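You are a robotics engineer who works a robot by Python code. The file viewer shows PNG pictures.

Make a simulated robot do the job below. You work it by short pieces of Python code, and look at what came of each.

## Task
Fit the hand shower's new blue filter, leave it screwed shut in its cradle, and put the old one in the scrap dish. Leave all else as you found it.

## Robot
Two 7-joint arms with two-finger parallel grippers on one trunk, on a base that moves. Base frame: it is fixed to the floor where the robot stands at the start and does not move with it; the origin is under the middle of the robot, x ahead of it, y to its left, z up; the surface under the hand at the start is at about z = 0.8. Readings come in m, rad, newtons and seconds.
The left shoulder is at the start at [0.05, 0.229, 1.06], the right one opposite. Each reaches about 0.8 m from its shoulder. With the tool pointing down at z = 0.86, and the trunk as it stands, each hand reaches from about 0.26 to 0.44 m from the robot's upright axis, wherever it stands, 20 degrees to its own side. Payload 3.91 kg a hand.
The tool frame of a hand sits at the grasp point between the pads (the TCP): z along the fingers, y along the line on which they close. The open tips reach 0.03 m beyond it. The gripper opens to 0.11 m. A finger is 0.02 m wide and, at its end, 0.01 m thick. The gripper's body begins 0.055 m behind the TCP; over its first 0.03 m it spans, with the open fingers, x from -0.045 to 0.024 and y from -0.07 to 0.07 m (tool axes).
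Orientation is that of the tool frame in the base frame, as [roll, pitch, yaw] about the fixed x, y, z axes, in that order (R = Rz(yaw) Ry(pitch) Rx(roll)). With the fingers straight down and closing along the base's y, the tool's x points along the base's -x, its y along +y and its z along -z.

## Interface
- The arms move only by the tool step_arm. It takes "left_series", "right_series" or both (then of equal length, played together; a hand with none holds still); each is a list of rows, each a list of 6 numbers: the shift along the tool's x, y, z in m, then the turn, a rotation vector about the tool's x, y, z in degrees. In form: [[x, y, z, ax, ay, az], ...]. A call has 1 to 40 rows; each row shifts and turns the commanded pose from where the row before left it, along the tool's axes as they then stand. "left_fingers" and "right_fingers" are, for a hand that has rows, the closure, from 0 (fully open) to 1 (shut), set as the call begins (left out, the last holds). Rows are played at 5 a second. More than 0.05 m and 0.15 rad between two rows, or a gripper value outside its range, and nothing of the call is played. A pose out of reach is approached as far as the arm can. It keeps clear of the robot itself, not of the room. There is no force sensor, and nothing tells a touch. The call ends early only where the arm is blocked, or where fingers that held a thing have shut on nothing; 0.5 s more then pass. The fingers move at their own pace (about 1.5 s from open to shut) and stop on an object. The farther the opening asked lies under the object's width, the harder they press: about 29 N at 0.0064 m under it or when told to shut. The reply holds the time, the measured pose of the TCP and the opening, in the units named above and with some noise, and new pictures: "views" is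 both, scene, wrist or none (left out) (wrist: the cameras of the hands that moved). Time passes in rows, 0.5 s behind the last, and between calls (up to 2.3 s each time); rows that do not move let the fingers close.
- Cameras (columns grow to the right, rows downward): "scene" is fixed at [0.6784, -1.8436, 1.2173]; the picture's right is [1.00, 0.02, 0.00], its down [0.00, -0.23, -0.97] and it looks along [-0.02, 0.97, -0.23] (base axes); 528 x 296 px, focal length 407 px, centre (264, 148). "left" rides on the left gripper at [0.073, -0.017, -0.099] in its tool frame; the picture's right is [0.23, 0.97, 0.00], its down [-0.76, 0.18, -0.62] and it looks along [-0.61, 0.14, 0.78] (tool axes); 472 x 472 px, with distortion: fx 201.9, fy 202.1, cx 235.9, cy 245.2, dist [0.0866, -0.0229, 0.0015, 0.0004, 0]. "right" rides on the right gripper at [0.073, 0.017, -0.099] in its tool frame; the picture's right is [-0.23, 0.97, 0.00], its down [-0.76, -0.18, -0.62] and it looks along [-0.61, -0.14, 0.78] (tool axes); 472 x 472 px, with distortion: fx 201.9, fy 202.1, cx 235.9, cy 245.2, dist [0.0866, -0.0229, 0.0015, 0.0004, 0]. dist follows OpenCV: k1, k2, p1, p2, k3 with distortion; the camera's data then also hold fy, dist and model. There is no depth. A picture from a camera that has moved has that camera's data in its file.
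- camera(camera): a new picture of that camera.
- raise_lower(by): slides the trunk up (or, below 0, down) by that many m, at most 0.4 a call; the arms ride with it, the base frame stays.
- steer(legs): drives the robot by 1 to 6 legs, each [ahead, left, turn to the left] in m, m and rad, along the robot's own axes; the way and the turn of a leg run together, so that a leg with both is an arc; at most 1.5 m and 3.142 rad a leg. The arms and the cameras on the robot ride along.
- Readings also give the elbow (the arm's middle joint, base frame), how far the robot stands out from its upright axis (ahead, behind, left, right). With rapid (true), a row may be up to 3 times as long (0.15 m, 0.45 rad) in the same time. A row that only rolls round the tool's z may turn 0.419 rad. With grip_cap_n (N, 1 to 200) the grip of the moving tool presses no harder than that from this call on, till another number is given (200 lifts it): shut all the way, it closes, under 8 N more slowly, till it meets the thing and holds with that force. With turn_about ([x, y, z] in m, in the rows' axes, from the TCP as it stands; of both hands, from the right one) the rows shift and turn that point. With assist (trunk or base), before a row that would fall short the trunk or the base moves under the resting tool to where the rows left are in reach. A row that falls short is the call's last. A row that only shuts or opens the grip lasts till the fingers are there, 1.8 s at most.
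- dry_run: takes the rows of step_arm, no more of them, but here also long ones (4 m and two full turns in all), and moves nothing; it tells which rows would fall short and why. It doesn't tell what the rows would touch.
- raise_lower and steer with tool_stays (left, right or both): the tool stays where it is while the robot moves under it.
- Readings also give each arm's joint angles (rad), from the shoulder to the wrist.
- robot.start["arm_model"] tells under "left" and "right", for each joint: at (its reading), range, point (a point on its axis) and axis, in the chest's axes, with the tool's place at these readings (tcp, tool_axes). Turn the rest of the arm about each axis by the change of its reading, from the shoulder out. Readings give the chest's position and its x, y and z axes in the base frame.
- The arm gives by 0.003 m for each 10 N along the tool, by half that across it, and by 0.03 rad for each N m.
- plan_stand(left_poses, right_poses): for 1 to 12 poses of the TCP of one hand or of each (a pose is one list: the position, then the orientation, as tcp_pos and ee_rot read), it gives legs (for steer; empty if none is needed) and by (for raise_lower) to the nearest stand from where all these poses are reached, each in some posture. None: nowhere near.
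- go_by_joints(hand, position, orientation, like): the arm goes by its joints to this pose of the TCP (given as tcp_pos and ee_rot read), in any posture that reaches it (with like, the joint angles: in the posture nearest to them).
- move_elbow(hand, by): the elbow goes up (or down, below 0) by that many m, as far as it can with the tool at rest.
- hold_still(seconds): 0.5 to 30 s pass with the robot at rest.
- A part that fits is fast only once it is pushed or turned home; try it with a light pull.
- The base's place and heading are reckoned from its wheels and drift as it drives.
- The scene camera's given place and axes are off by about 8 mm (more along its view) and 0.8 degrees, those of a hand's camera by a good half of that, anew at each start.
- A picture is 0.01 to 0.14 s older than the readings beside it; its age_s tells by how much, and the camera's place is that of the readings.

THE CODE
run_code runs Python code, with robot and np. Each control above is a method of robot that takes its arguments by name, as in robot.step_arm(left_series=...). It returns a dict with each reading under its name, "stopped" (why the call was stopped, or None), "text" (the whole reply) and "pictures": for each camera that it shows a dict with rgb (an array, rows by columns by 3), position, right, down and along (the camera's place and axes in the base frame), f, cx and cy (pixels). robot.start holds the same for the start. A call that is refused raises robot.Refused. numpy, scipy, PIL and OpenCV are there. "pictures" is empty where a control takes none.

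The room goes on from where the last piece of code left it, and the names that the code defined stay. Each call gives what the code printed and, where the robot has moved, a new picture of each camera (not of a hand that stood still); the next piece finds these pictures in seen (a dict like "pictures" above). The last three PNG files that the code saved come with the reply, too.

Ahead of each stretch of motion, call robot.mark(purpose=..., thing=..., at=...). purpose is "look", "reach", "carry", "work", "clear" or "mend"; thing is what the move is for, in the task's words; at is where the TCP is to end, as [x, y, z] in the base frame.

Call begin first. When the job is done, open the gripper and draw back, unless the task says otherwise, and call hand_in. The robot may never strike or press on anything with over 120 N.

Request:
begin()

```text
The code runs in /workdir/runs/start0.
clock: 0.0
left_tcp_pos: [0.4143, -0.0422, 1.1351]
left_ee_rot: [3.141, -0.001, 3.141]
left_grip_width: 0.1101
left_joint angles: [2.028, 0.023, -1.299, 1.197, -1.216, 1.976, -1.831]
left_elbow: [0.327, 0.2164, 1.1999]
right_tcp_pos: [0.3365, -0.4598, 1.0787]
right_ee_rot: [3.141, -0.001, 3.142]
right_grip_width: 0.1099
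right_joint angles: [0.166, 2.018, 0.134, 1.751, 2.072, -1.773, 0.225]
right_elbow: [0.0465, -0.5044, 1.1964]
trunk travel left (down, up): [-0.28, 0.223]
robot x, y, heading: [-0.0004, 0.0036, -0.001]
stands out: [0.459, 0.295, 0.295, 0.573]
chest position: [0.0008, 0.0005, 1.0606]
chest axes: [[1.0, 0.0, 0.0], [0.0, 1.0, 0.0], [0.0, 0.0, 1.0]]
at 0 s; pictures: scene, right, left
```

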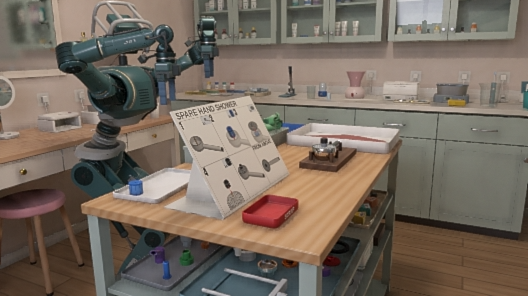

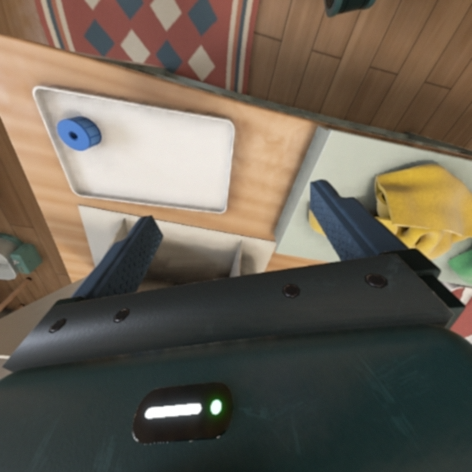

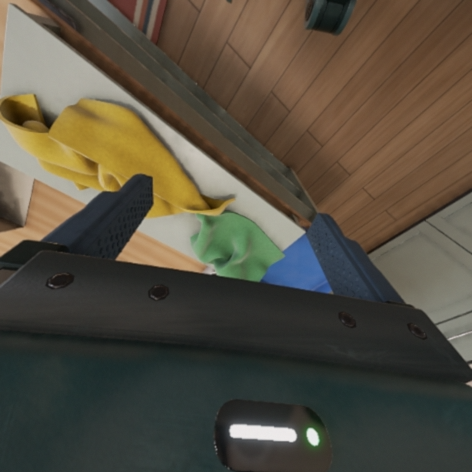

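```python
from PIL import Image
import cv2
print(robot.start.keys())
print(robot.start['text'])
print(robot.start['arm_model'])
r=robot.camera(camera='scene')
p=r['pictures']['scene']
print({k:v for k,v in p.items() if k!='rgb'})
acc=[]
for i in range(12):
    acc.append(robot.camera(camera='scene')['pictures']['scene']['rgb'].astype(float))
avg=np.mean(acc,0)
def crop(img,x0,y0,x1,y1,s,name):
    c=np.clip(img[y0:y1,x0:x1],0,255).astype(np.uint8)
    c=cv2.resize(c,None,fx=s,fy=s,interpolation=cv2.INTER_CUBIC)
    Image.fromarray(c).save(name)
crop(avg,160,85,300,230,7,'a.png')
crop(avg,270,110,410,190,8,'b.png')
crop(avg,0,0,528,296,3,'c.png')
print(r['text'])
```

```text
dict_keys(['stopped', 'text', 'clock', 'left_tcp_pos', 'left_ee_rot', 'left_grip_width', 'left_joint angles', 'left_elbow', 'right_tcp_pos', 'right_ee_rot', 'right_grip_width', 'right_joint angles', 'right_elbow', 'trunk travel left (down, up)', 'robot x, y, heading', 'stands out', 'chest position', 'chest axes', 'pictures', 'arm_model'])
clock: 0.0
left_tcp_pos: [0.4143, -0.0422, 1.1351]
left_ee_rot: [3.141, -0.001, 3.141]
left_grip_width: 0.1101
left_joint angles: [2.028, 0.023, -1.299, 1.197, -1.216, 1.976, -1.831]
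left_elbow: [0.327, 0.2164, 1.1999]
right_tcp_pos: [0.3365, -0.4598, 1.0787]
right_ee_rot: [3.141, -0.001, 3.142]
right_grip_width: 0.1099
right_joint angles: [0.166, 2.018, 0.134, 1.751, 2.072, -1.773, 0.225]
right_elbow: [0.0465, -0.5044, 1.1964]
trunk travel left (down, up): [-0.28, 0.223]
robot x, y, heading: [-0.0004, 0.0036, -0.001]
stands out: [0.459, 0.295, 0.295, 0.573]
chest position: [0.0008, 0.0005, 1.0606]
chest axes: [[1.0, 0.0, 0.0], [0.0, 1.0, 0.0], [0.0, 0.0, 1.0]]
{'left': {'at': [2.0272, 0.02356, -1.29922, 1.19764, -1.21632, 1.97589, -1.83015], 'range': [[-1.15192, 2.96706], [-0.40143, 2.56563], [-2.56563, 2.56563], [0.03491, 2.51327], [-2.86234, 2.86234], [-2.00713, 2.00713], [-3.00197, 3.00197]], 'point': [[0.05, 0.1646, 0.0], [0.05, 0.229, 0.0], [0.1335, 0.2312, 0.041], [0.3262, 0.217, 0.1416], [0.3663, 0.1392, 0.1858], [0.4145, -0.042, 0.2662], [0.4144, -0.042, 0.2112]], 'axis': [[0.0, -1.0, 0.0], [-0.4407, 0.0, 0.8976], [-0.8974, -0.0236, -0.4406], [0.4303, -0.2681, -0.862], [-0.236, 0.8883, -0.3941], [0.9665, 0.2567, 0.0], [0.0, 0.0001, 1.0]], 'slides': [False, False, False, False, False, False, False], 'tcp': [0.4144, -0.042, 0.0762], 'tool_axes': [[-1.0, -0.0003, 0.0], [-0.0003, 1.0, -0.0001], [0.0, -0.0001, -1.0]]}, 'right': {'at': [0.16563, 2.01812, 0.13456, 1.75039, 2.07205, -1.77395, 0.22462], 'range': [[-1.15192, 2.96706], [-0.40143, 2.56563], [-2.56563, 2.56563], [0.03491, 2.51327], [-2.86234, 2.86234], [-2.00713, 2.00713], [-3.00197, 3.00197]], 'point': [[0.05, -0.1646, 0.0], [0.05, -0.229, 0.0], [0.0434, -0.3128, 0.0397], [0.047, -0.5073, 0.1379], [0.1407, -0.5039, 0.1667], [0.3355, -0.4594, 0.2079], [0.3355, -0.4594, 0.1529]], 'axis': [[0.0, -1.0, 0.0], [-0.9863, 0.0, -0.1648], [-0.0713, -0.9016, 0.4267], [-0.2797, 0.4287, 0.8591], [0.9548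, 0.2182, 0.2019], [0.2229, -0.9748, -0.0002], [0.0, 0.0003, -1.0]], 'slides': [False, False, False, False, False, False, False], 'tcp': [0.3355, -0.4593, 0.0179], 'tool_axes': [[-1.0, -0.0001, 0.0], [-0.0001, 1.0, 0.0003], [0.0, 0.0003, -1.0]]}}
{'position': array([ 0.6784, -1.8436,  1.2173]), 'right': array([0.9998, 0.0198, 0.    ]), 'down': array([ 0.0045, -0.2261, -0.9741]), 'along': array([-0.0193,  0.9739, -0.2261]), 'f': 406.6, 'cx': 264.0, 'cy': 148.0, 'age_s': 0.037}
taken
at 0 s; pictures: a.png, b.png, c.png
```

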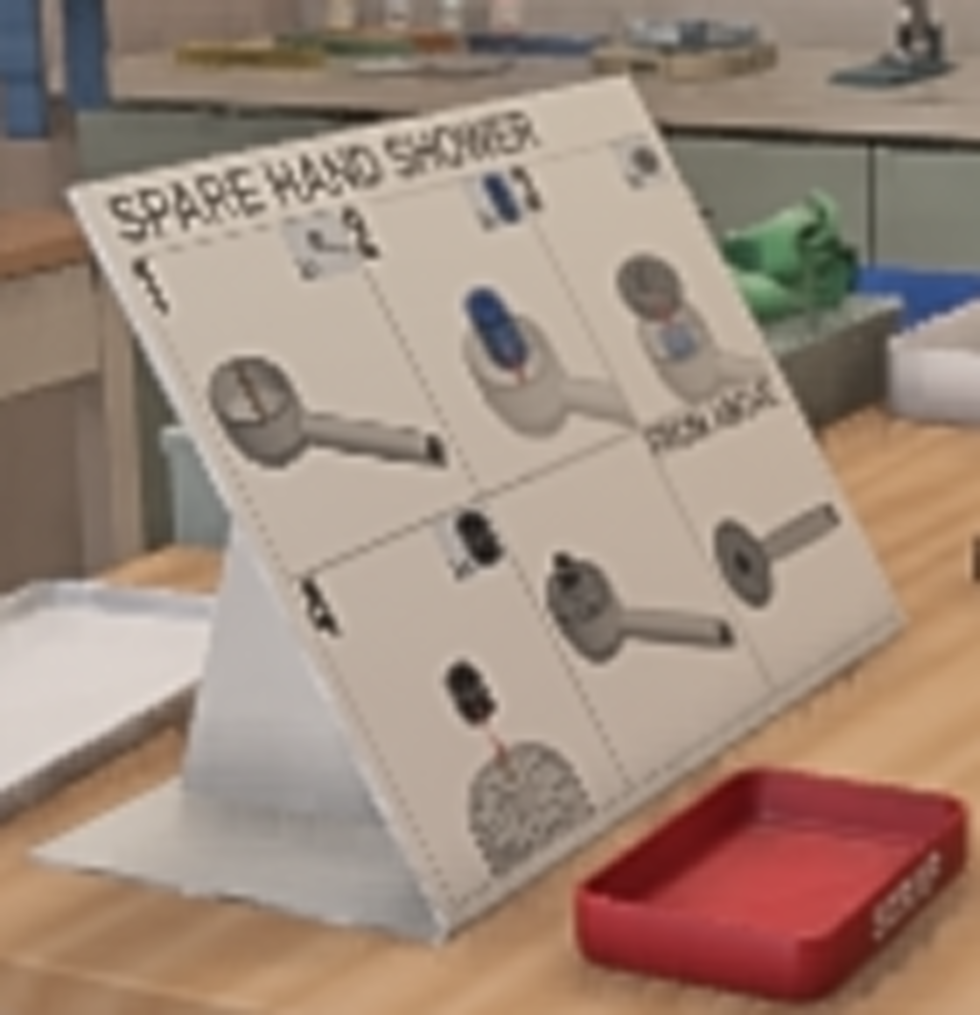

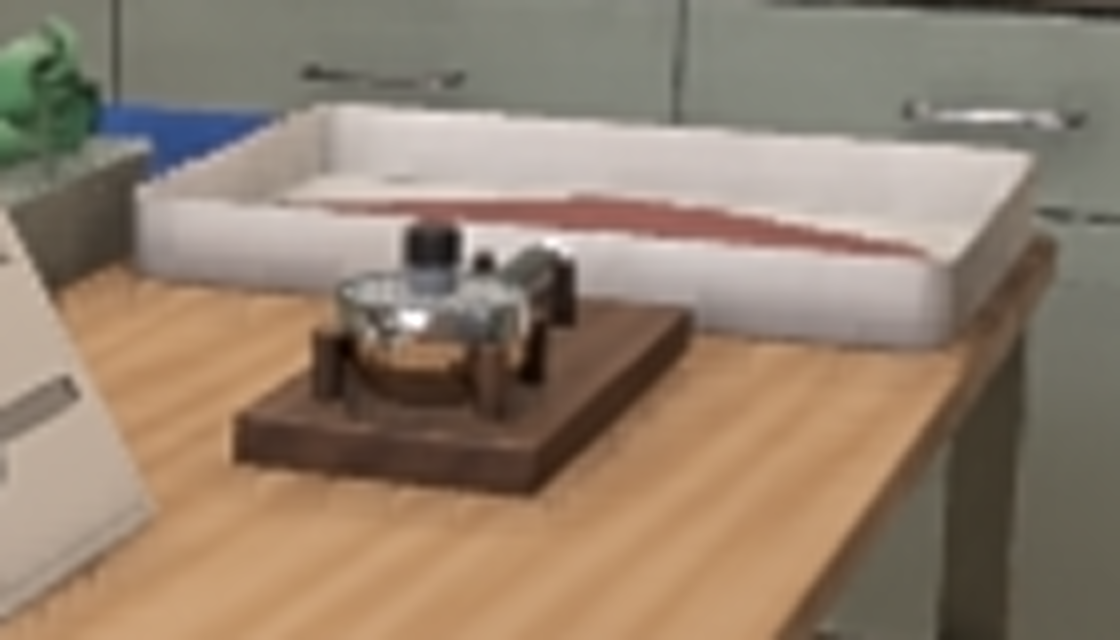

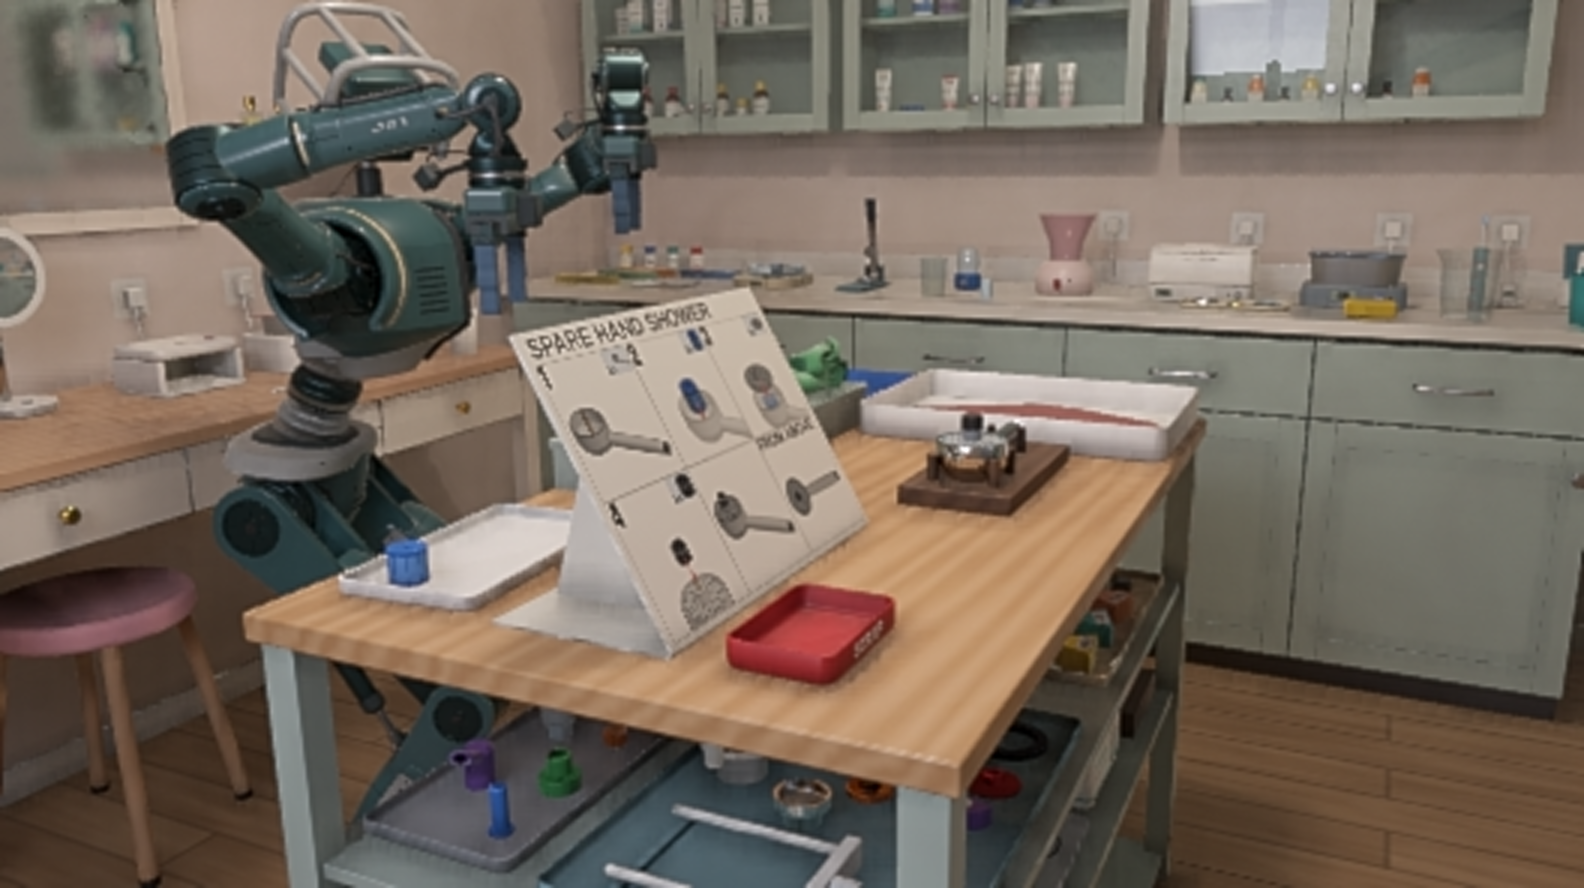

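```python
SC=p
def ray(p,u,v):
    if 'dist' in p:
        K=np.array([[p['f'],0,p['cx']],[0,p['fy'],p['cy']],[0,0,1]])
        x,y=cv2.undistortPoints(np.array([[[u,v]]],float),K,np.array(p['dist']))[0,0]
    else:
        x=(u-p['cx'])/p['f']; y=(v-p['cy'])/p['f']
    d=np.array(p['along'])+x*np.array(p['right'])+y*np.array(p['down'])
    return np.array(p['position']),d/np.linalg.norm(d)
def hit(p,u,v,z):
    o,d=ray(p,u,v); return o+d*(z-o[2])/d[2]
def proj(p,X):
    X=np.atleast_2d(X)-np.array(p['position'])
    c=np.stack([X@np.array(p['right']),X@np.array(p['down']),X@np.array(p['along'])],1)
    if 'dist' in p:
        K=np.array([[p['f'],0,p['cx']],[0,p['fy'],p['cy']],[0,0,1]])
        return cv2.projectPoints(c,np.zeros(3),np.zeros(3),K,np.array(p['dist']))[0][:,0]
    return np.stack([p['cx']+p['f']*c[:,0]/c[:,2],p['cy']+p['f']*c[:,1]/c[:,2]],1)
def tri(obs):
    A=np.zeros((3,3));b=np.zeros(3)
    for p,u,v in obs:
        o,d=ray(p,u,v);M=np.eye(3)-np.outer(d,d);A+=M;b+=M@o
    X=np.linalg.solve(A,b)
    return X,[np.round(proj(p,X)[0]-[u,v],1) for p,u,v in obs]
np.set_printoptions(precision=4,suppress=True)
pts={'table near-left':(246/3,614/3,.8),'table near-right':(962/3,768/3,.8),'table far-right':(1205/3,420/3,.8),
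'card front-near':(668/3,655/3,.8),'card front-far':(866/3,521/3,.8),'card back':(496/3,622/3,.8),
'dish1':(728/3,665/3,.8),'dish2':(826/3,685/3,.8),'dish3':(894/3,628/3,.8),
'cradle1':(898/3,503/3,.8),'cradle2':(1010/3,515/3,.8),'cradle3':(1069/3,460/3,.8),
'filter':(408/3,582/3,.8),'tray1':(340/3,595/3,.8),'tray2':(470/3,610/3,.8),'wtray':(862/3,433/3,.8),'wtray2':(1165/3,461/3,.8)}
for k,(u,v,z) in pts.items(): print(k,hit(SC,u,v,z))
R0=robot.start['pictures']['right'];L0=robot.start['pictures']['left']
print({k:v for k,v in R0.items() if k!='rgb'})
print('filter top',tri([(SC,407/3,546/3),(R0,73,134)]))
for k,(u,v) in {'trayA':(34,87),'trayB':(233,121),'trayC':(226,212),'trayD':(76,195),'edge1':(0,37),'edge2':(310,120),'card':(79,206),'card2':(277,241)}.items(): print(k,hit(R0,u,v,.8))
Image.fromarray(cv2.resize(R0['rgb'],None,fx=2.5,fy=2.5,interpolation=cv2.INTER_CUBIC)).save('a.png')
Image.fromarray(cv2.resize(L0['rgb'],None,fx=2.5,fy=2.5,interpolation=cv2.INTER_CUBIC)).save('b.png')
```

```text
table near-left [ 0.1408 -0.767   0.8   ]
table near-right [ 0.7827 -1.0547  0.8   ]
table far-right [1.3219 0.1428 0.8   ]
card front-near [ 0.5513 -0.8572  0.8   ]
card front-far [ 0.7388 -0.4494  0.8   ]
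card back [ 0.3823 -0.7828  0.8   ]
dish1 [ 0.6049 -0.8776  0.8   ]
dish2 [ 0.6878 -0.9166  0.8   ]
dish3 [ 0.7511 -0.7904  0.8   ]
cradle1 [ 0.782  -0.3702  0.8   ]
cradle2 [ 0.914  -0.4207  0.8   ]
cradle3 [ 1.0414 -0.1396  0.8   ]
filter [ 0.2645 -0.6746  0.8   ]
tray1 [ 0.2099 -0.7139  0.8   ]
tray2 [ 0.3496 -0.7524  0.8   ]
wtray [0.7514 0.0326 0.8   ]
wtray2 [ 1.1772 -0.1429  0.8   ]
{'position': array([ 0.2615, -0.444 ,  1.1773]), 'right': array([0.2275, 0.9738, 0.001 ]), 'down': array([ 0.7607, -0.1783,  0.6242]), 'along': array([ 0.6079, -0.1412, -0.7813]), 'f': 201.9, 'cx': 235.9, 'cy': 245.2, 'fy': 202.1, 'dist': array([ 0.0866, -0.0229,  0.0015,  0.0004,  0.    ]), 'model': 'radial', 'age_s': 0.047}
filter top (array([ 0.2712, -0.6847,  0.8415]), [array([0.5, 0. ]), array([-1., -1.])])
trayA [ 0.2127 -0.7238  0.8   ]
trayB [ 0.3101 -0.4597  0.8   ]
trayC [ 0.463  -0.5122  0.8   ]
trayD [ 0.3643 -0.7833  0.8   ]
edge1 [ 0.1608 -0.7246  0.8   ]
edge2 [ 0.3375 -0.3425  0.8   ]
card [ 0.3857 -0.7942  0.8   ]
card2 [ 0.5648 -0.4155  0.8   ]
at 0 s; pictures: a.png, b.png
```

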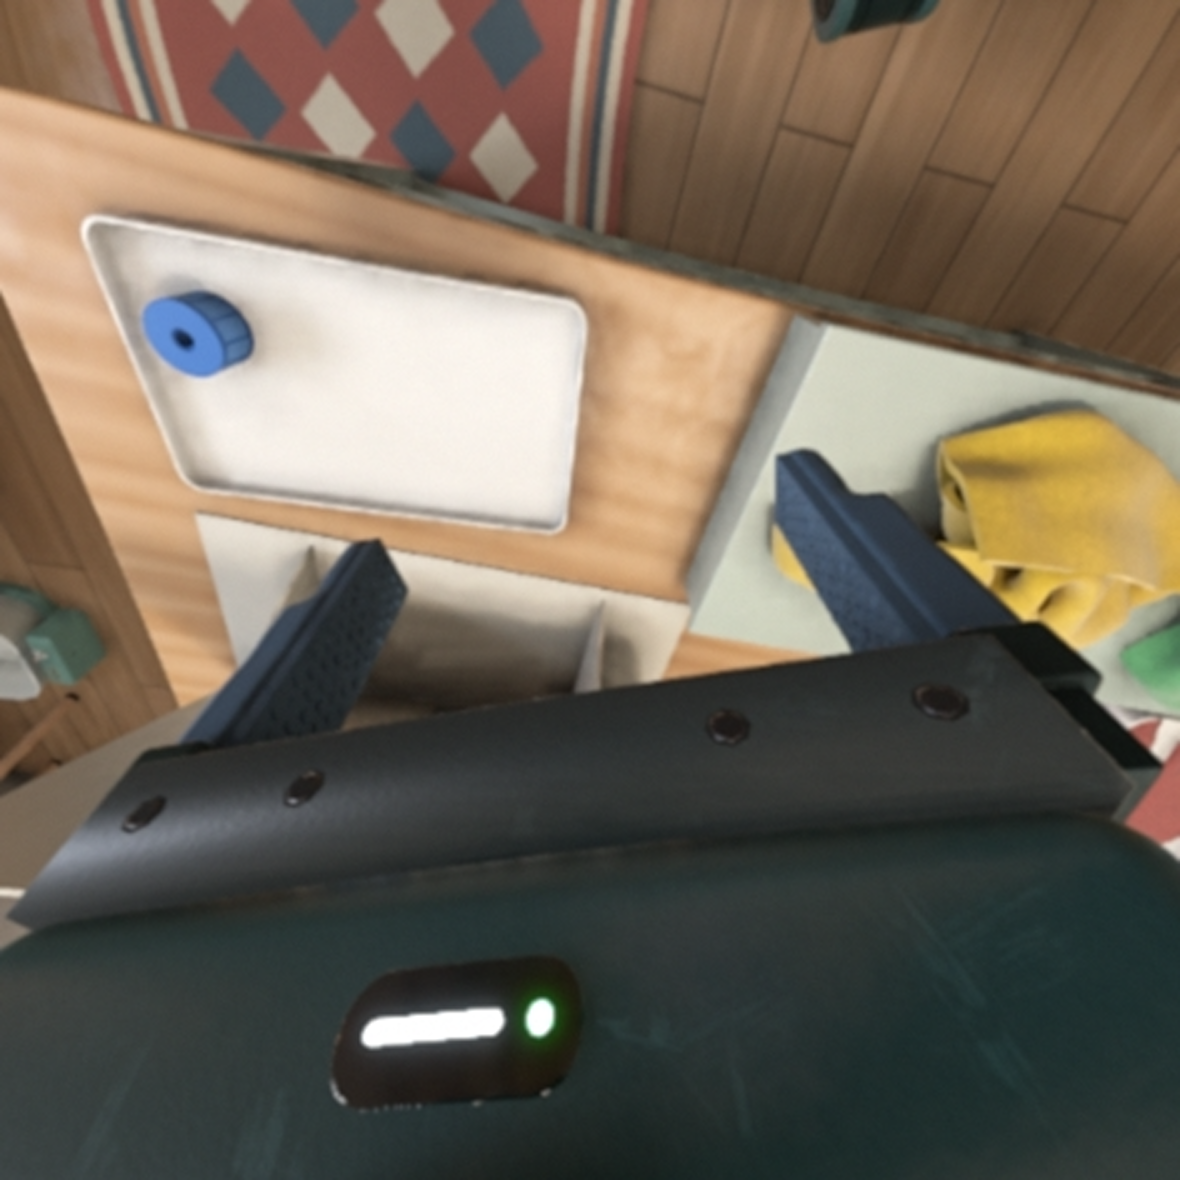

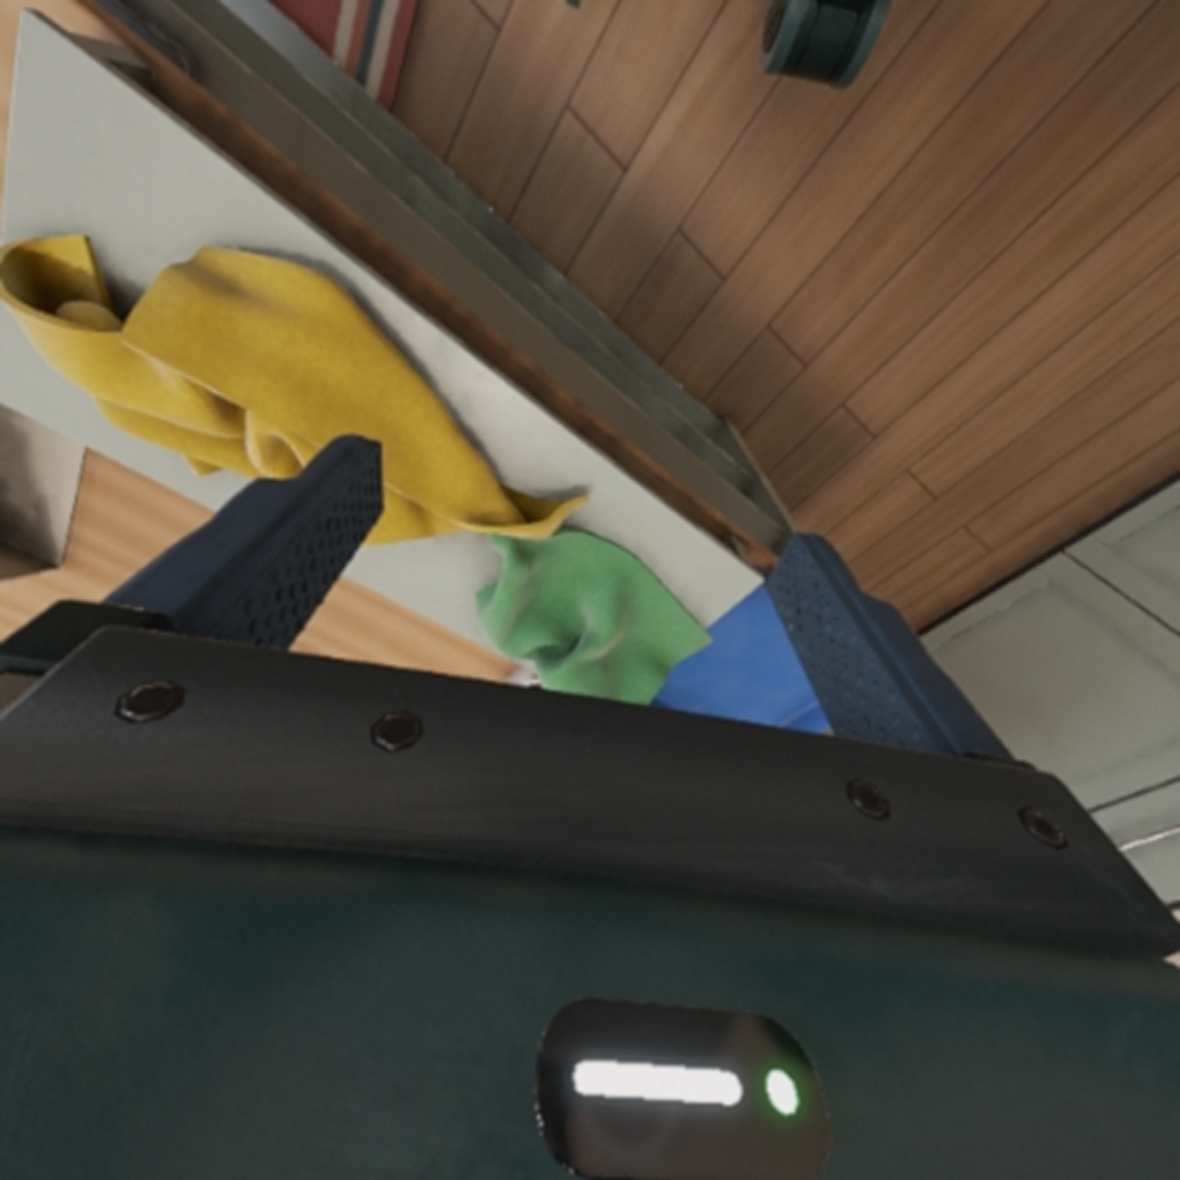

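```python
def ortho(p,z,x0,x1,y0,y1,res,img=None):
    xs=np.arange(x0,x1,res);ys=np.arange(y1,y0,-res)
    X,Y=np.meshgrid(xs,ys)
    P=np.stack([X.ravel(),Y.ravel(),np.full(X.size,z)],1)
    D=P-np.array(p['position']);dz=D@np.array(p['along'])
    rr=np.hypot(D@np.array(p['right']),D@np.array(p['down']))/np.maximum(dz,1e-6)
    uv=proj(p,P);uv[(dz<0.02)|(rr>1.7)]=-10
    m=uv.reshape(X.shape+(2,)).astype(np.float32)
    return cv2.remap((p['rgb'] if img is None else img).astype(np.uint8),m[...,0],m[...,1],cv2.INTER_CUBIC)
x0,x1,y0,y1,res=-1.5,3.0,-2.8,1.7,0.004
a=ortho(SC,0,x0,x1,y0,y1,res,avg);b=ortho(R0,0,x0,x1,y0,y1,res);c=ortho(L0,0,x0,x1,y0,y1,res)
def deco(im):
    im=im.copy()
    f=lambda x,y:(int((x-x0)/res),int((y1-y)/res))
    for x in np.arange(-1.5,3.1,.5):
        cv2.line(im,f(x,y0),f(x,y1),(255,255,255),1);cv2.putText(im,'%.1f'%x,f(x,y1-.08),0,.5,(255,255,0),1)
    for y in np.arange(-2.5,1.7,.5):
        cv2.line(im,f(x0,y),f(x1,y),(255,255,255),1);cv2.putText(im,'%.1f'%y,f(x0,y),0,.5,(255,255,0),1)
    T=[(0.141,-0.767),(0.783,-1.055),(1.322,0.143),(0.68,0.43)]
    cv2.polylines(im,[np.array([f(*t) for t in T])],True,(0,255,0),2)
    cv2.circle(im,f(0,0),int(.295/res),(255,0,0),2)
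    return im
for n,im in zip('abc',(a,b,c)): Image.fromarray(deco(im)).save(n+'.png')
```

```text
at 0 s; pictures: a.png, b.png, c.png
```

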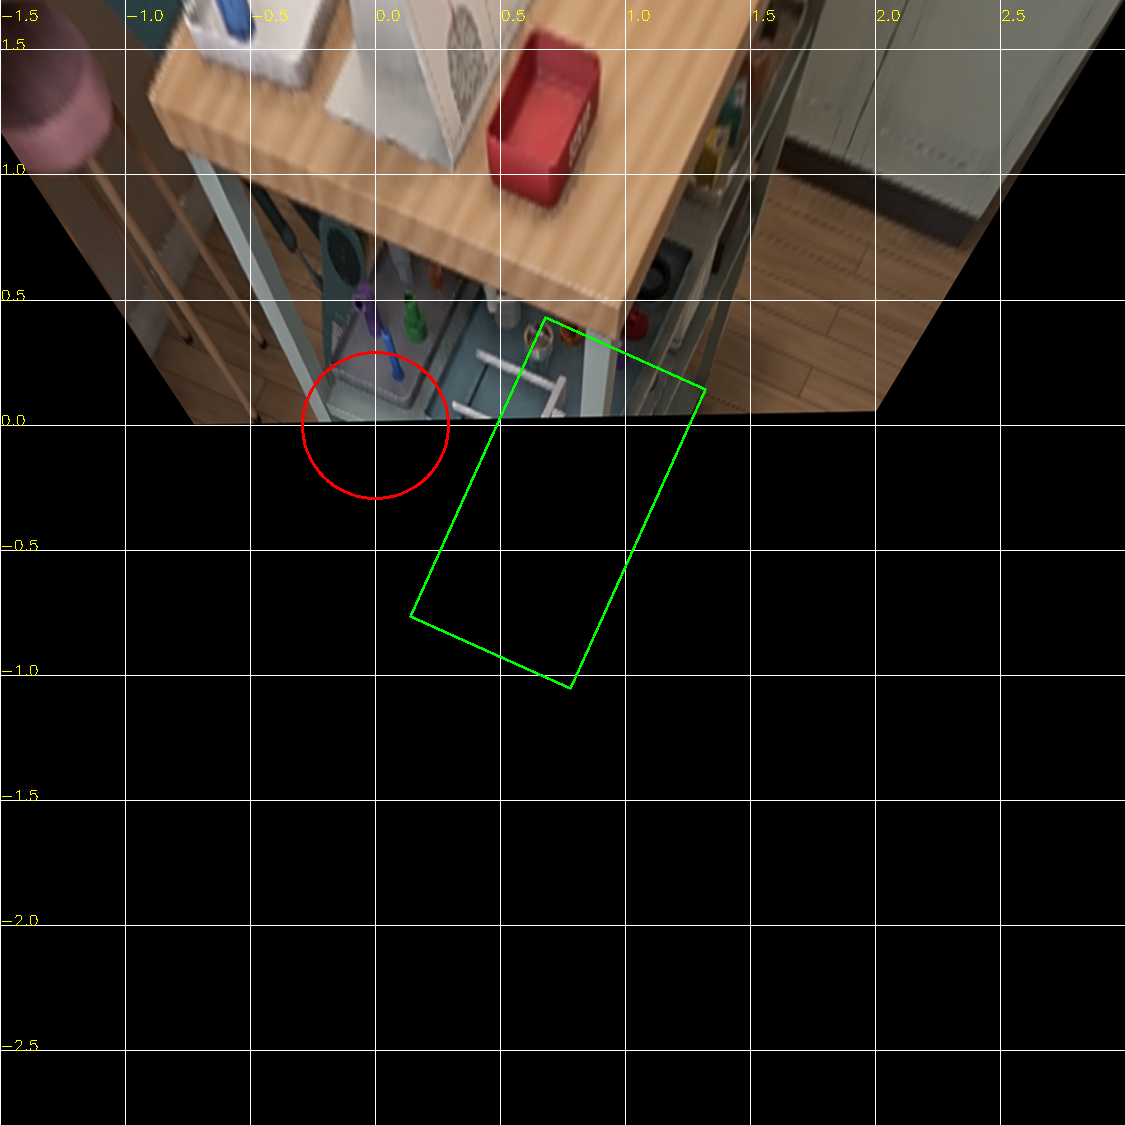

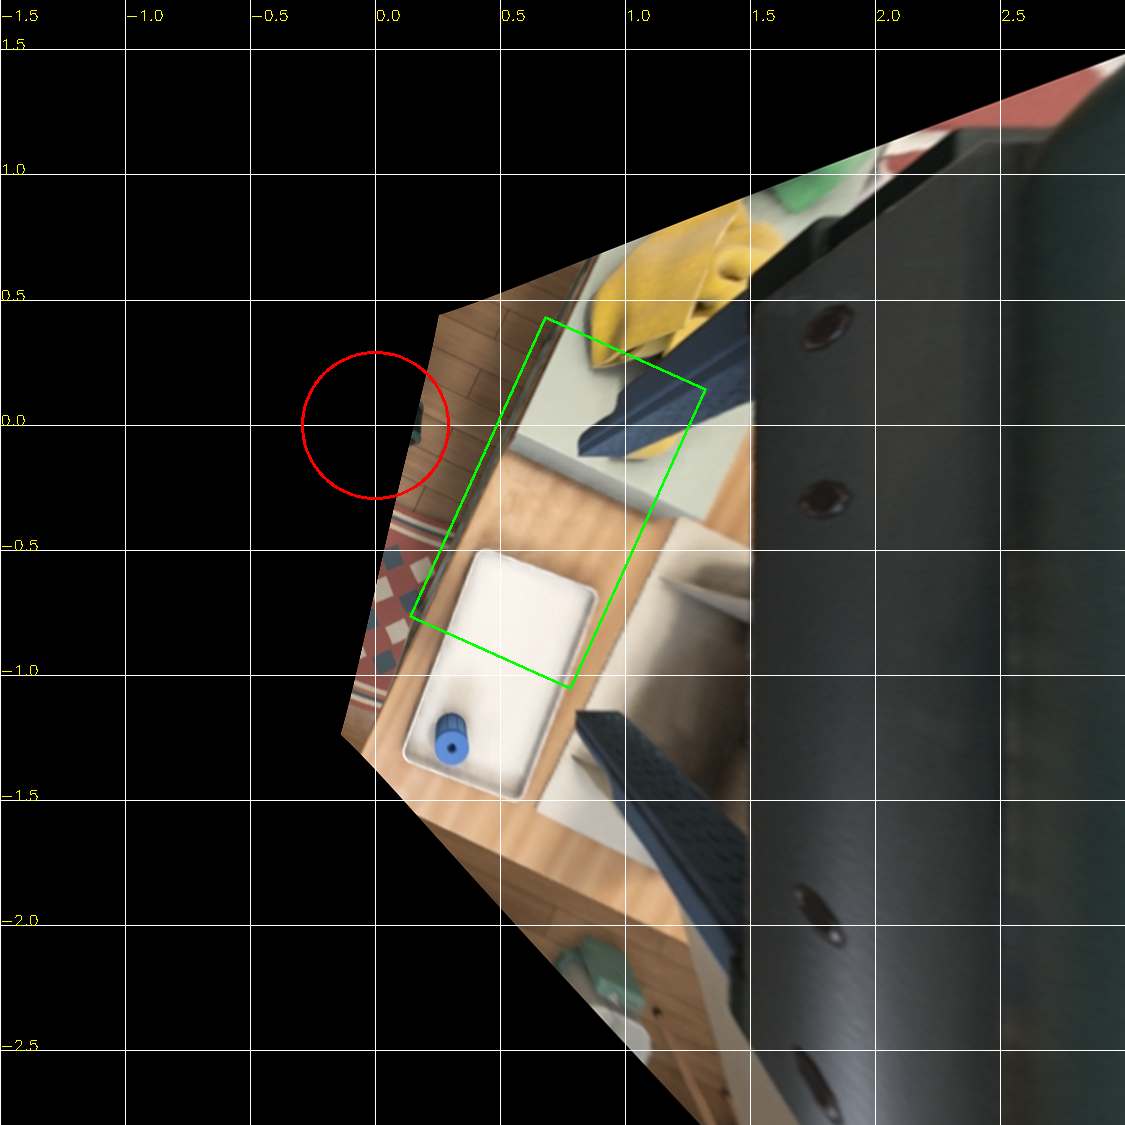

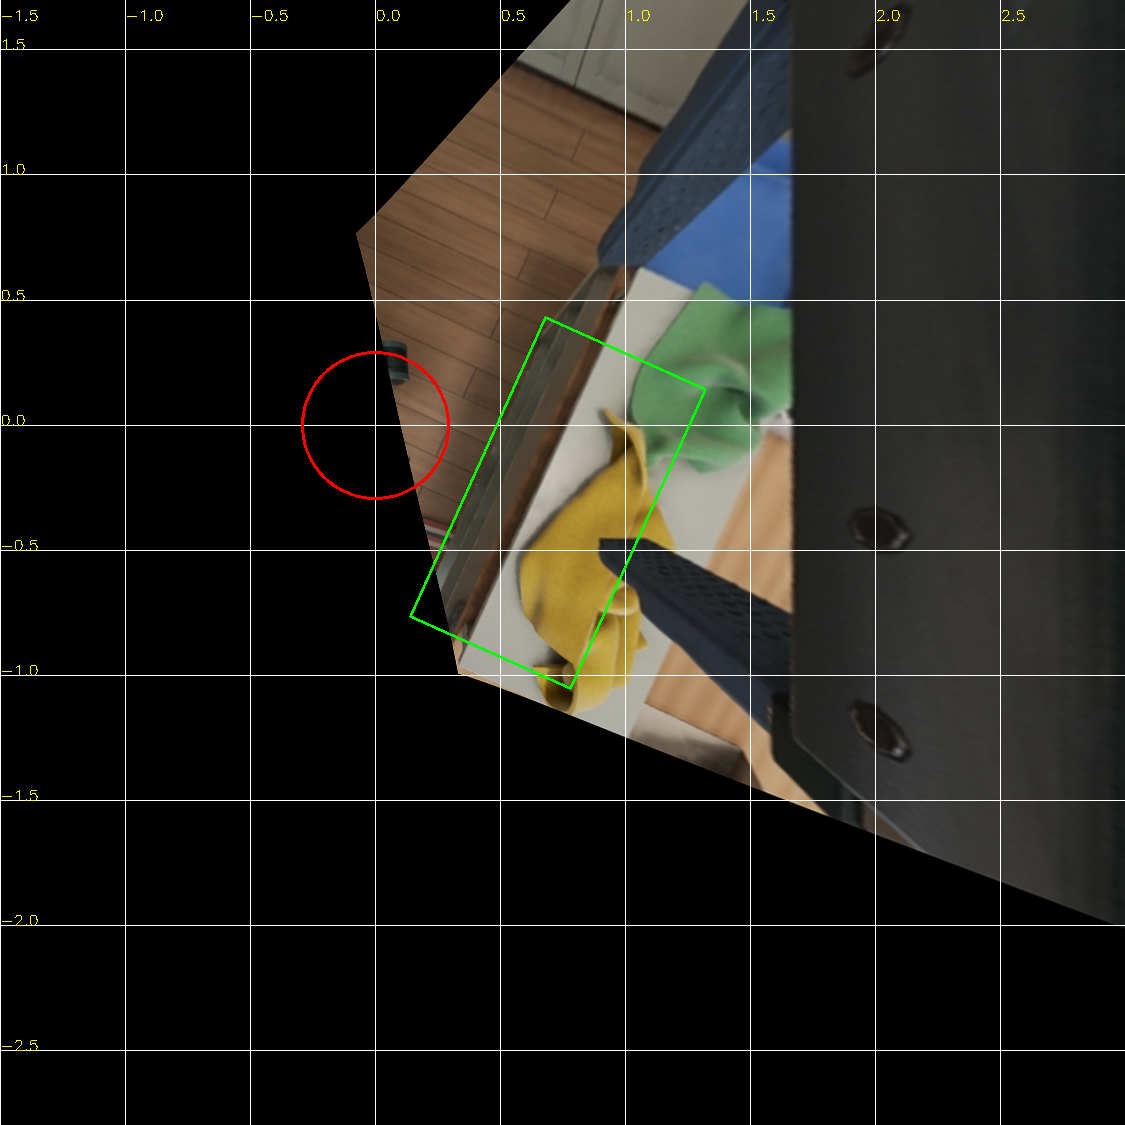

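```python
from scipy.spatial.transform import Rotation as Rot, Slerp
from scipy.optimize import least_squares
T0=np.array([0.141,-0.767]);TH=np.radians(-24.2)
U=np.array([np.cos(TH),np.sin(TH)]);V=np.array([-U[1],U[0]])
def uv(P): d=np.array(P)[:2]-T0; return np.array([d@U,d@V])
def xy(u,v): return T0+u*U+v*V
def hit_v(p,a,b,v):
    o,d=ray(p,a,b); t=(v-uv(o)[1])/(d[:2]@V); X=o+t*d; return X,uv(X)
print('card top near',hit_v(SC,510/3,335/3,uv([.5513,-.8572])[1]))
print('card top far',hit_v(SC,750/3,288/3,uv([.7388,-.4494])[1]))
for k,(u_,v_,z) in pts.items(): print(k,uv(hit(SC,u_,v_,z)))
AM=robot.start['arm_model']
def fk(h,q,allp=False):
    m=AM[h];R=np.eye(3);t=np.zeros(3);ps=[]
    for i in range(7):
        a=np.array(m['axis'][i]);a=a/np.linalg.norm(a);pt=np.array(m['point'][i])
        ps.append(R@pt+t)
        Ri=Rot.from_rotvec(a*(q[i]-m['at'][i])).as_matrix()
        t=R@(pt-Ri@pt)+t;R=R@Ri
    P=R@np.array(m['tcp'])+t;Rt=R@np.array(m['tool_axes']).T
    return (P,Rt,ps) if allp else (P,Rt)
for h in('left','right'):
    P,R,ps=fk(h,np.zeros(7),True);print(h,P,np.array(ps))
def Rdown(yaw): # yaw 0 = start orientation
    return Rot.from_euler('xyz',[np.pi,0,np.pi+yaw]).as_matrix()
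def eul(R): return Rot.from_matrix(R).as_euler('xyz')
print(robot.plan_stand(right_poses=[[0.271,-0.685,0.853]+list(eul(Rdown(-0.42)))]))
ps=[robot.camera(camera='right')['pictures']['right']['position'] for i in range(5)];print(np.array(ps))
print(robot.camera(camera='right').keys())
crop(avg,105,160,195,210,12,'a.png')
crop(avg,0,60,140,296,5,'b.png')
```

```text
card top near (array([ 0.4125, -0.7948,  1.0699]), array([0.2591, 0.0859]))
card top far (array([ 0.5995, -0.3868,  1.0697]), array([0.2623, 0.5347]))
table near-left [-0.0002 -0.0001]
table near-right [0.7033 0.0007]
table far-right [0.7042 1.314 ]
card front-near [0.4112 0.086 ]
card front-far [0.4151 0.5347]
card back [0.2266 0.0845]
dish1 [0.4685 0.0892]
dish2 [0.5601 0.0877]
dish3 [0.5661 0.2287]
cradle1 [0.422  0.6247]
cradle2 [0.5631 0.6327]
cradle3 [0.5641 0.9414]
filter [0.0748 0.1349]
tray1 [0.0411 0.0767]
tray2 [0.1843 0.0989]
wtray [0.229  0.9796]
wtray2 [0.6893 0.994 ]
left [ 0.0501  0.2291 -0.8   ] [[ 0.05    0.1646  0.    ]
 [ 0.05    0.229   0.    ]
 [ 0.05    0.229  -0.093 ]
 [ 0.0701  0.229  -0.31  ]
 [ 0.0501  0.229  -0.406 ]
 [ 0.0501  0.229  -0.61  ]
 [ 0.0501  0.2291 -0.665 ]]
right [ 0.0499 -0.229  -0.8   ] [[ 0.05   -0.1646  0.    ]
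 [ 0.05   -0.229   0.    ]
 [ 0.05   -0.229  -0.093 ]
 [ 0.0699 -0.229  -0.31  ]
 [ 0.0499 -0.229  -0.406 ]
 [ 0.0499 -0.229  -0.61  ]
 [ 0.0499 -0.229  -0.665 ]]
{'stopped': None, 'text': 'legs: [[0.075, 0.0, 0.0]]\nby: 0.0', 'legs': [[0.075, 0.0, 0.0]], 'by': 0.0, 'pictures': {}}
[[ 0.2615 -0.444   1.1773]
 [ 0.2615 -0.444   1.1773]
 [ 0.2615 -0.444   1.1773]
 [ 0.2615 -0.444   1.1773]
 [ 0.2615 -0.444   1.1773]]
dict_keys(['stopped', 'text', 'taken', 'pictures'])
at 0 s; pictures: scene, a.png, b.png
```

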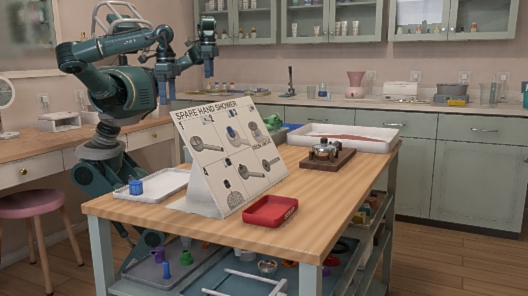

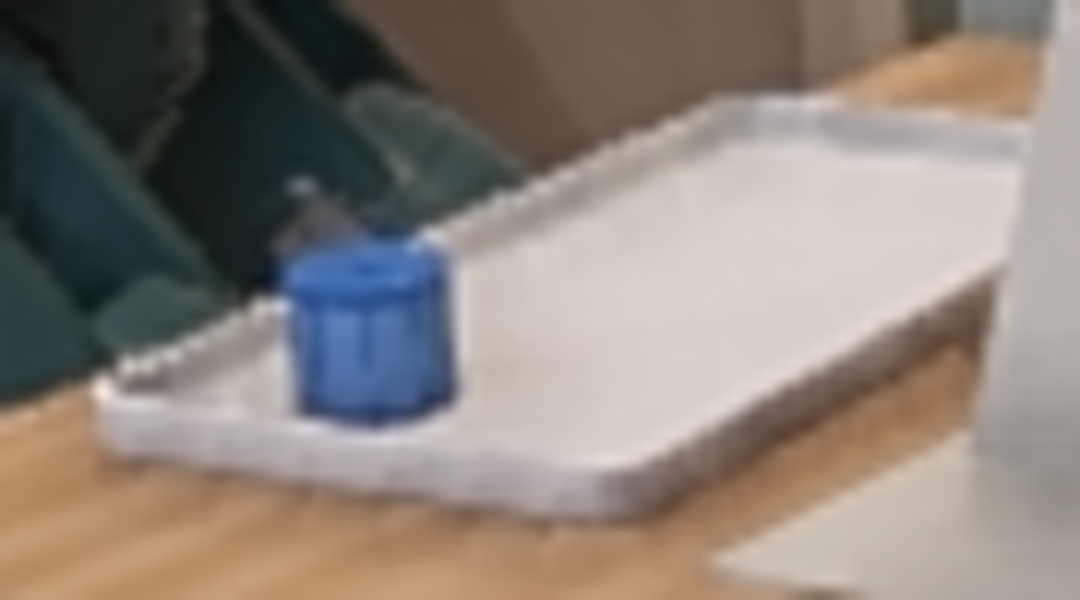

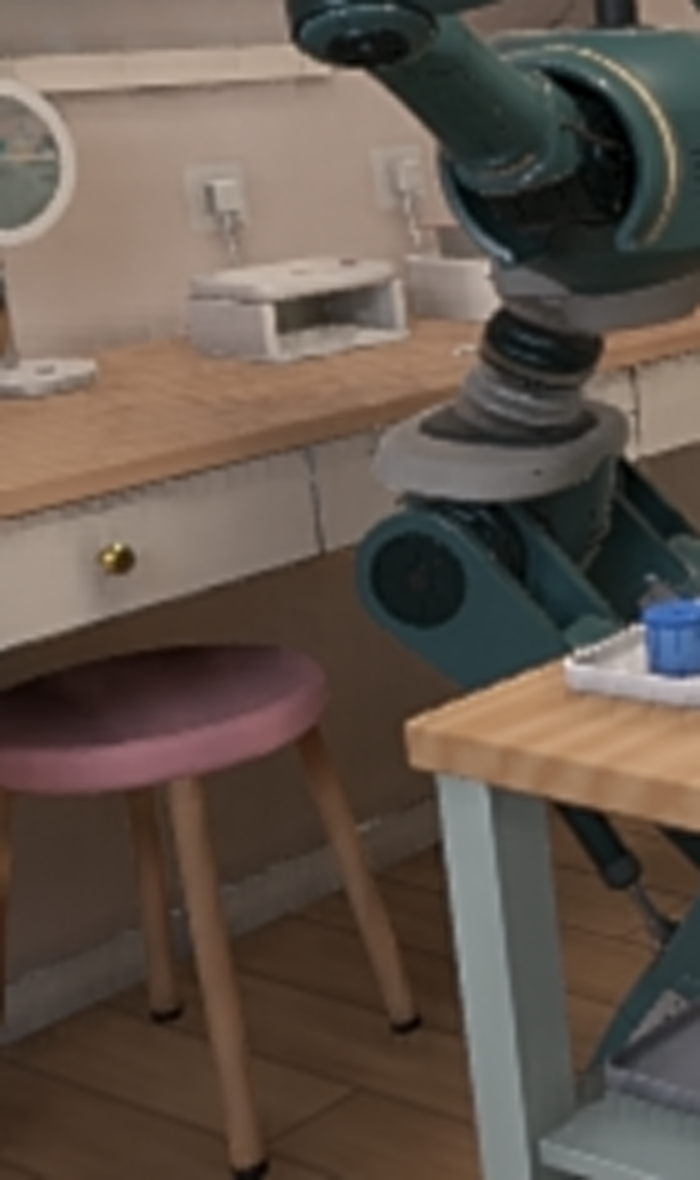

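```python
state=dict(robot.start)
CMD={}
def Rm(e): return Rot.from_euler('xyz',e).as_matrix()
def sync(r,hs=('left','right')):
    global state
    state.update({k:v for k,v in r.items() if k!='pictures'})
    for h in hs: CMD[h]=(np.array(r[h+'_tcp_pos'],float),Rm(r[h+'_ee_rot']))
sync(robot.start)
def rows_from(poses,start):
    P,R=start;rows=[]
    for P2,R2 in poses:
        rows.append([float(x) for x in list(R.T@(P2-P))+list(np.degrees(Rot.from_matrix(R.T@R2).as_rotvec()))]);P,R=P2,R2
    return rows
def line(a,b,step=0.03,ang=0.12,n=None):
    (P,R),(P2,R2)=a,b;P2=np.array(P2,float)
    rv=Rot.from_matrix(R.T@R2).as_rotvec()
    if n is None: n=max(1,int(np.ceil(max(np.linalg.norm(P2-P)/step,np.linalg.norm(rv)/ang))))
    return [(P+(P2-P)*i/n,R@Rot.from_rotvec(rv*i/n).as_matrix()) for i in range(1,n+1)]
def curve(a,vias,R2,step=0.035,ang=0.12,n=None,it=3):
    # smooth (corner-cut) path through the via points, turning evenly on the way
    P,R=a;pts=np.array([P]+[np.array(v,float) for v in vias])
    for _ in range(it):
        if len(pts)<3: break
        q=[pts[0]]
        for i in range(len(pts)-1):
            if i>0:q.append(.75*pts[i]+.25*pts[i+1])
            if i<len(pts)-2:q.append(.25*pts[i]+.75*pts[i+1])
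        q.append(pts[-1]);pts=np.array(q)
    s=np.r_[0,np.cumsum(np.linalg.norm(np.diff(pts,axis=0),axis=1))]
    rv=Rot.from_matrix(R.T@R2).as_rotvec()
    if n is None: n=max(2,int(np.ceil(1.25*max(s[-1]/step,np.linalg.norm(rv)/ang))))
    out=[]
    for i in range(1,n+1):
        t=i/n;t=0.5*t+0.5*(3*t*t-2*t**3)
        out.append((np.array([np.interp(t*s[-1],s,pts[:,k]) for k in range(3)]),R@Rot.from_rotvec(rv*t).as_matrix()))
    return out
def dry(h,poses): 
    r=robot.dry_run(**{h+'_series':rows_from(poses,CMD[h])});print(r['text']);return r
def brief(r,hs):
    for h in hs:
        P=np.array(r[h+'_tcp_pos']);R=Rm(r[h+'_ee_rot'])
        print(h,'tcp',P,'err mm',np.round((P-CMD[h][0])*1e3,1),'rot err deg',np.round(np.degrees(Rot.from_matrix(R@CMD[h][1].T).as_rotvec()),2),'w',round(r[h+'_grip_width'],4),'q',np.round(r[h+'_joint angles'],2))
    print('t',r['clock'],'stopped',r['stopped'],'chest',np.round(r['chest position'],3))
def play(views='none',**kw):
    args={};hs=[]
    for h in('left','right'):
        if h in kw: args[h+'_series']=rows_from(kw[h],CMD[h]);hs.append(h)
    args.update({k:v for k,v in kw.items() if k not in('left','right')})
    if views!='none':args['views']=views
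    r=robot.step_arm(**args)
    for h in hs: CMD[h]=kw[h][-1]
    sync(r,());brief(r,hs)
    if r['stopped']: print(r['text']);sync(r,hs)
    return r
def clos(w): return float(np.clip(1-w/0.11,0,1))
for yaw in (0,-0.42,-0.9):
    dry('right',line(CMD['right'],([0.271,-0.685,0.95],Rdown(yaw)))+[(np.array([0.271,-0.685,0.853]),Rdown(yaw))])
```

```text
every row is in reach
every row is in reach
every row is in reach
at 0 s; pictures: scene
```

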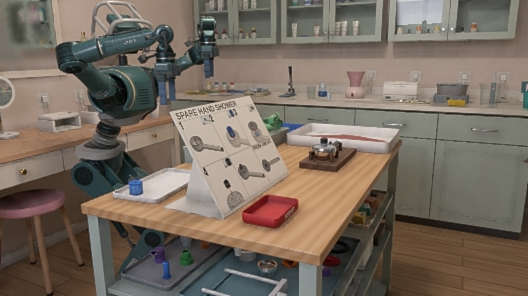

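```python
def snap(c,n=6):
    ps=[robot.camera(camera=c)['pictures'][c] for i in range(n)]
    p=dict(ps[-1]);p['rgb']=np.clip(np.mean([q['rgb'].astype(float) for q in ps],0)+.5,0,255).astype(np.uint8);return p
def zoom(p,x0,y0,x1,y1,s,name,marks=(),grid=20,gamma=1.0):
    c=p['rgb'][y0:y1,x0:x1].astype(np.float32)/255
    c=np.clip(cv2.resize(c,None,fx=s,fy=s,interpolation=cv2.INTER_CUBIC),0,1)**gamma
    c=np.ascontiguousarray((c*255).astype(np.uint8))
    f=lambda u,v:(int(round((u-x0+.5)*s-.5)),int(round((v-y0+.5)*s-.5)))
    if grid:
        for u in range((x0//grid+1)*grid,x1,grid):
            cv2.line(c,(f(u,0)[0],0),(f(u,0)[0],10),(255,255,0),1);cv2.putText(c,str(u),(f(u,0)[0]-12,24),0,.45,(255,255,0),1)
        for v in range((y0//grid+1)*grid,y1,grid):
            cv2.line(c,(0,f(0,v)[1]),(10,f(0,v)[1]),(255,255,0),1);cv2.putText(c,str(v),(12,f(0,v)[1]+5),0,.45,(255,255,0),1)
    cols=[(255,0,0),(0,255,0),(255,0,255),(0,255,255),(255,255,0)]
    for i,m in enumerate(marks):
        for u,v in np.atleast_2d(m): cv2.circle(c,f(u,v),1,cols[i%5],-1)
    Image.fromarray(c).save(name)
R0=snap('right');L0=snap('left');S0=snap('scene',12)
robot.mark(purpose='reach',thing='new blue filter',at=[0.271,-0.685,0.853])
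RF=Rdown(-0.7)
r=play(right=curve(CMD['right'],[[0.271,-0.685,1.0],[0.271,-0.685,0.905]],RF),right_fingers=clos(0.08))
R1=snap('right');S1=snap('scene')
zoom(R1,0,0,472,330,2.5,'a.png',grid=50)
zoom(S1,100,130,180,210,10,'b.png')
```

```text
right tcp [ 0.2722 -0.6844  0.9041] err mm [ 1.2  0.6 -0.9] rot err deg [ 0.11 -0.01  0.2 ] w 0.08 q [ 0.57  1.88 -0.83  1.31  1.89 -1.42  0.21]
t 2.9 stopped None chest [0.001 0.    1.06 ]
at 3 s; pictures: scene, right, a.png, b.png
```

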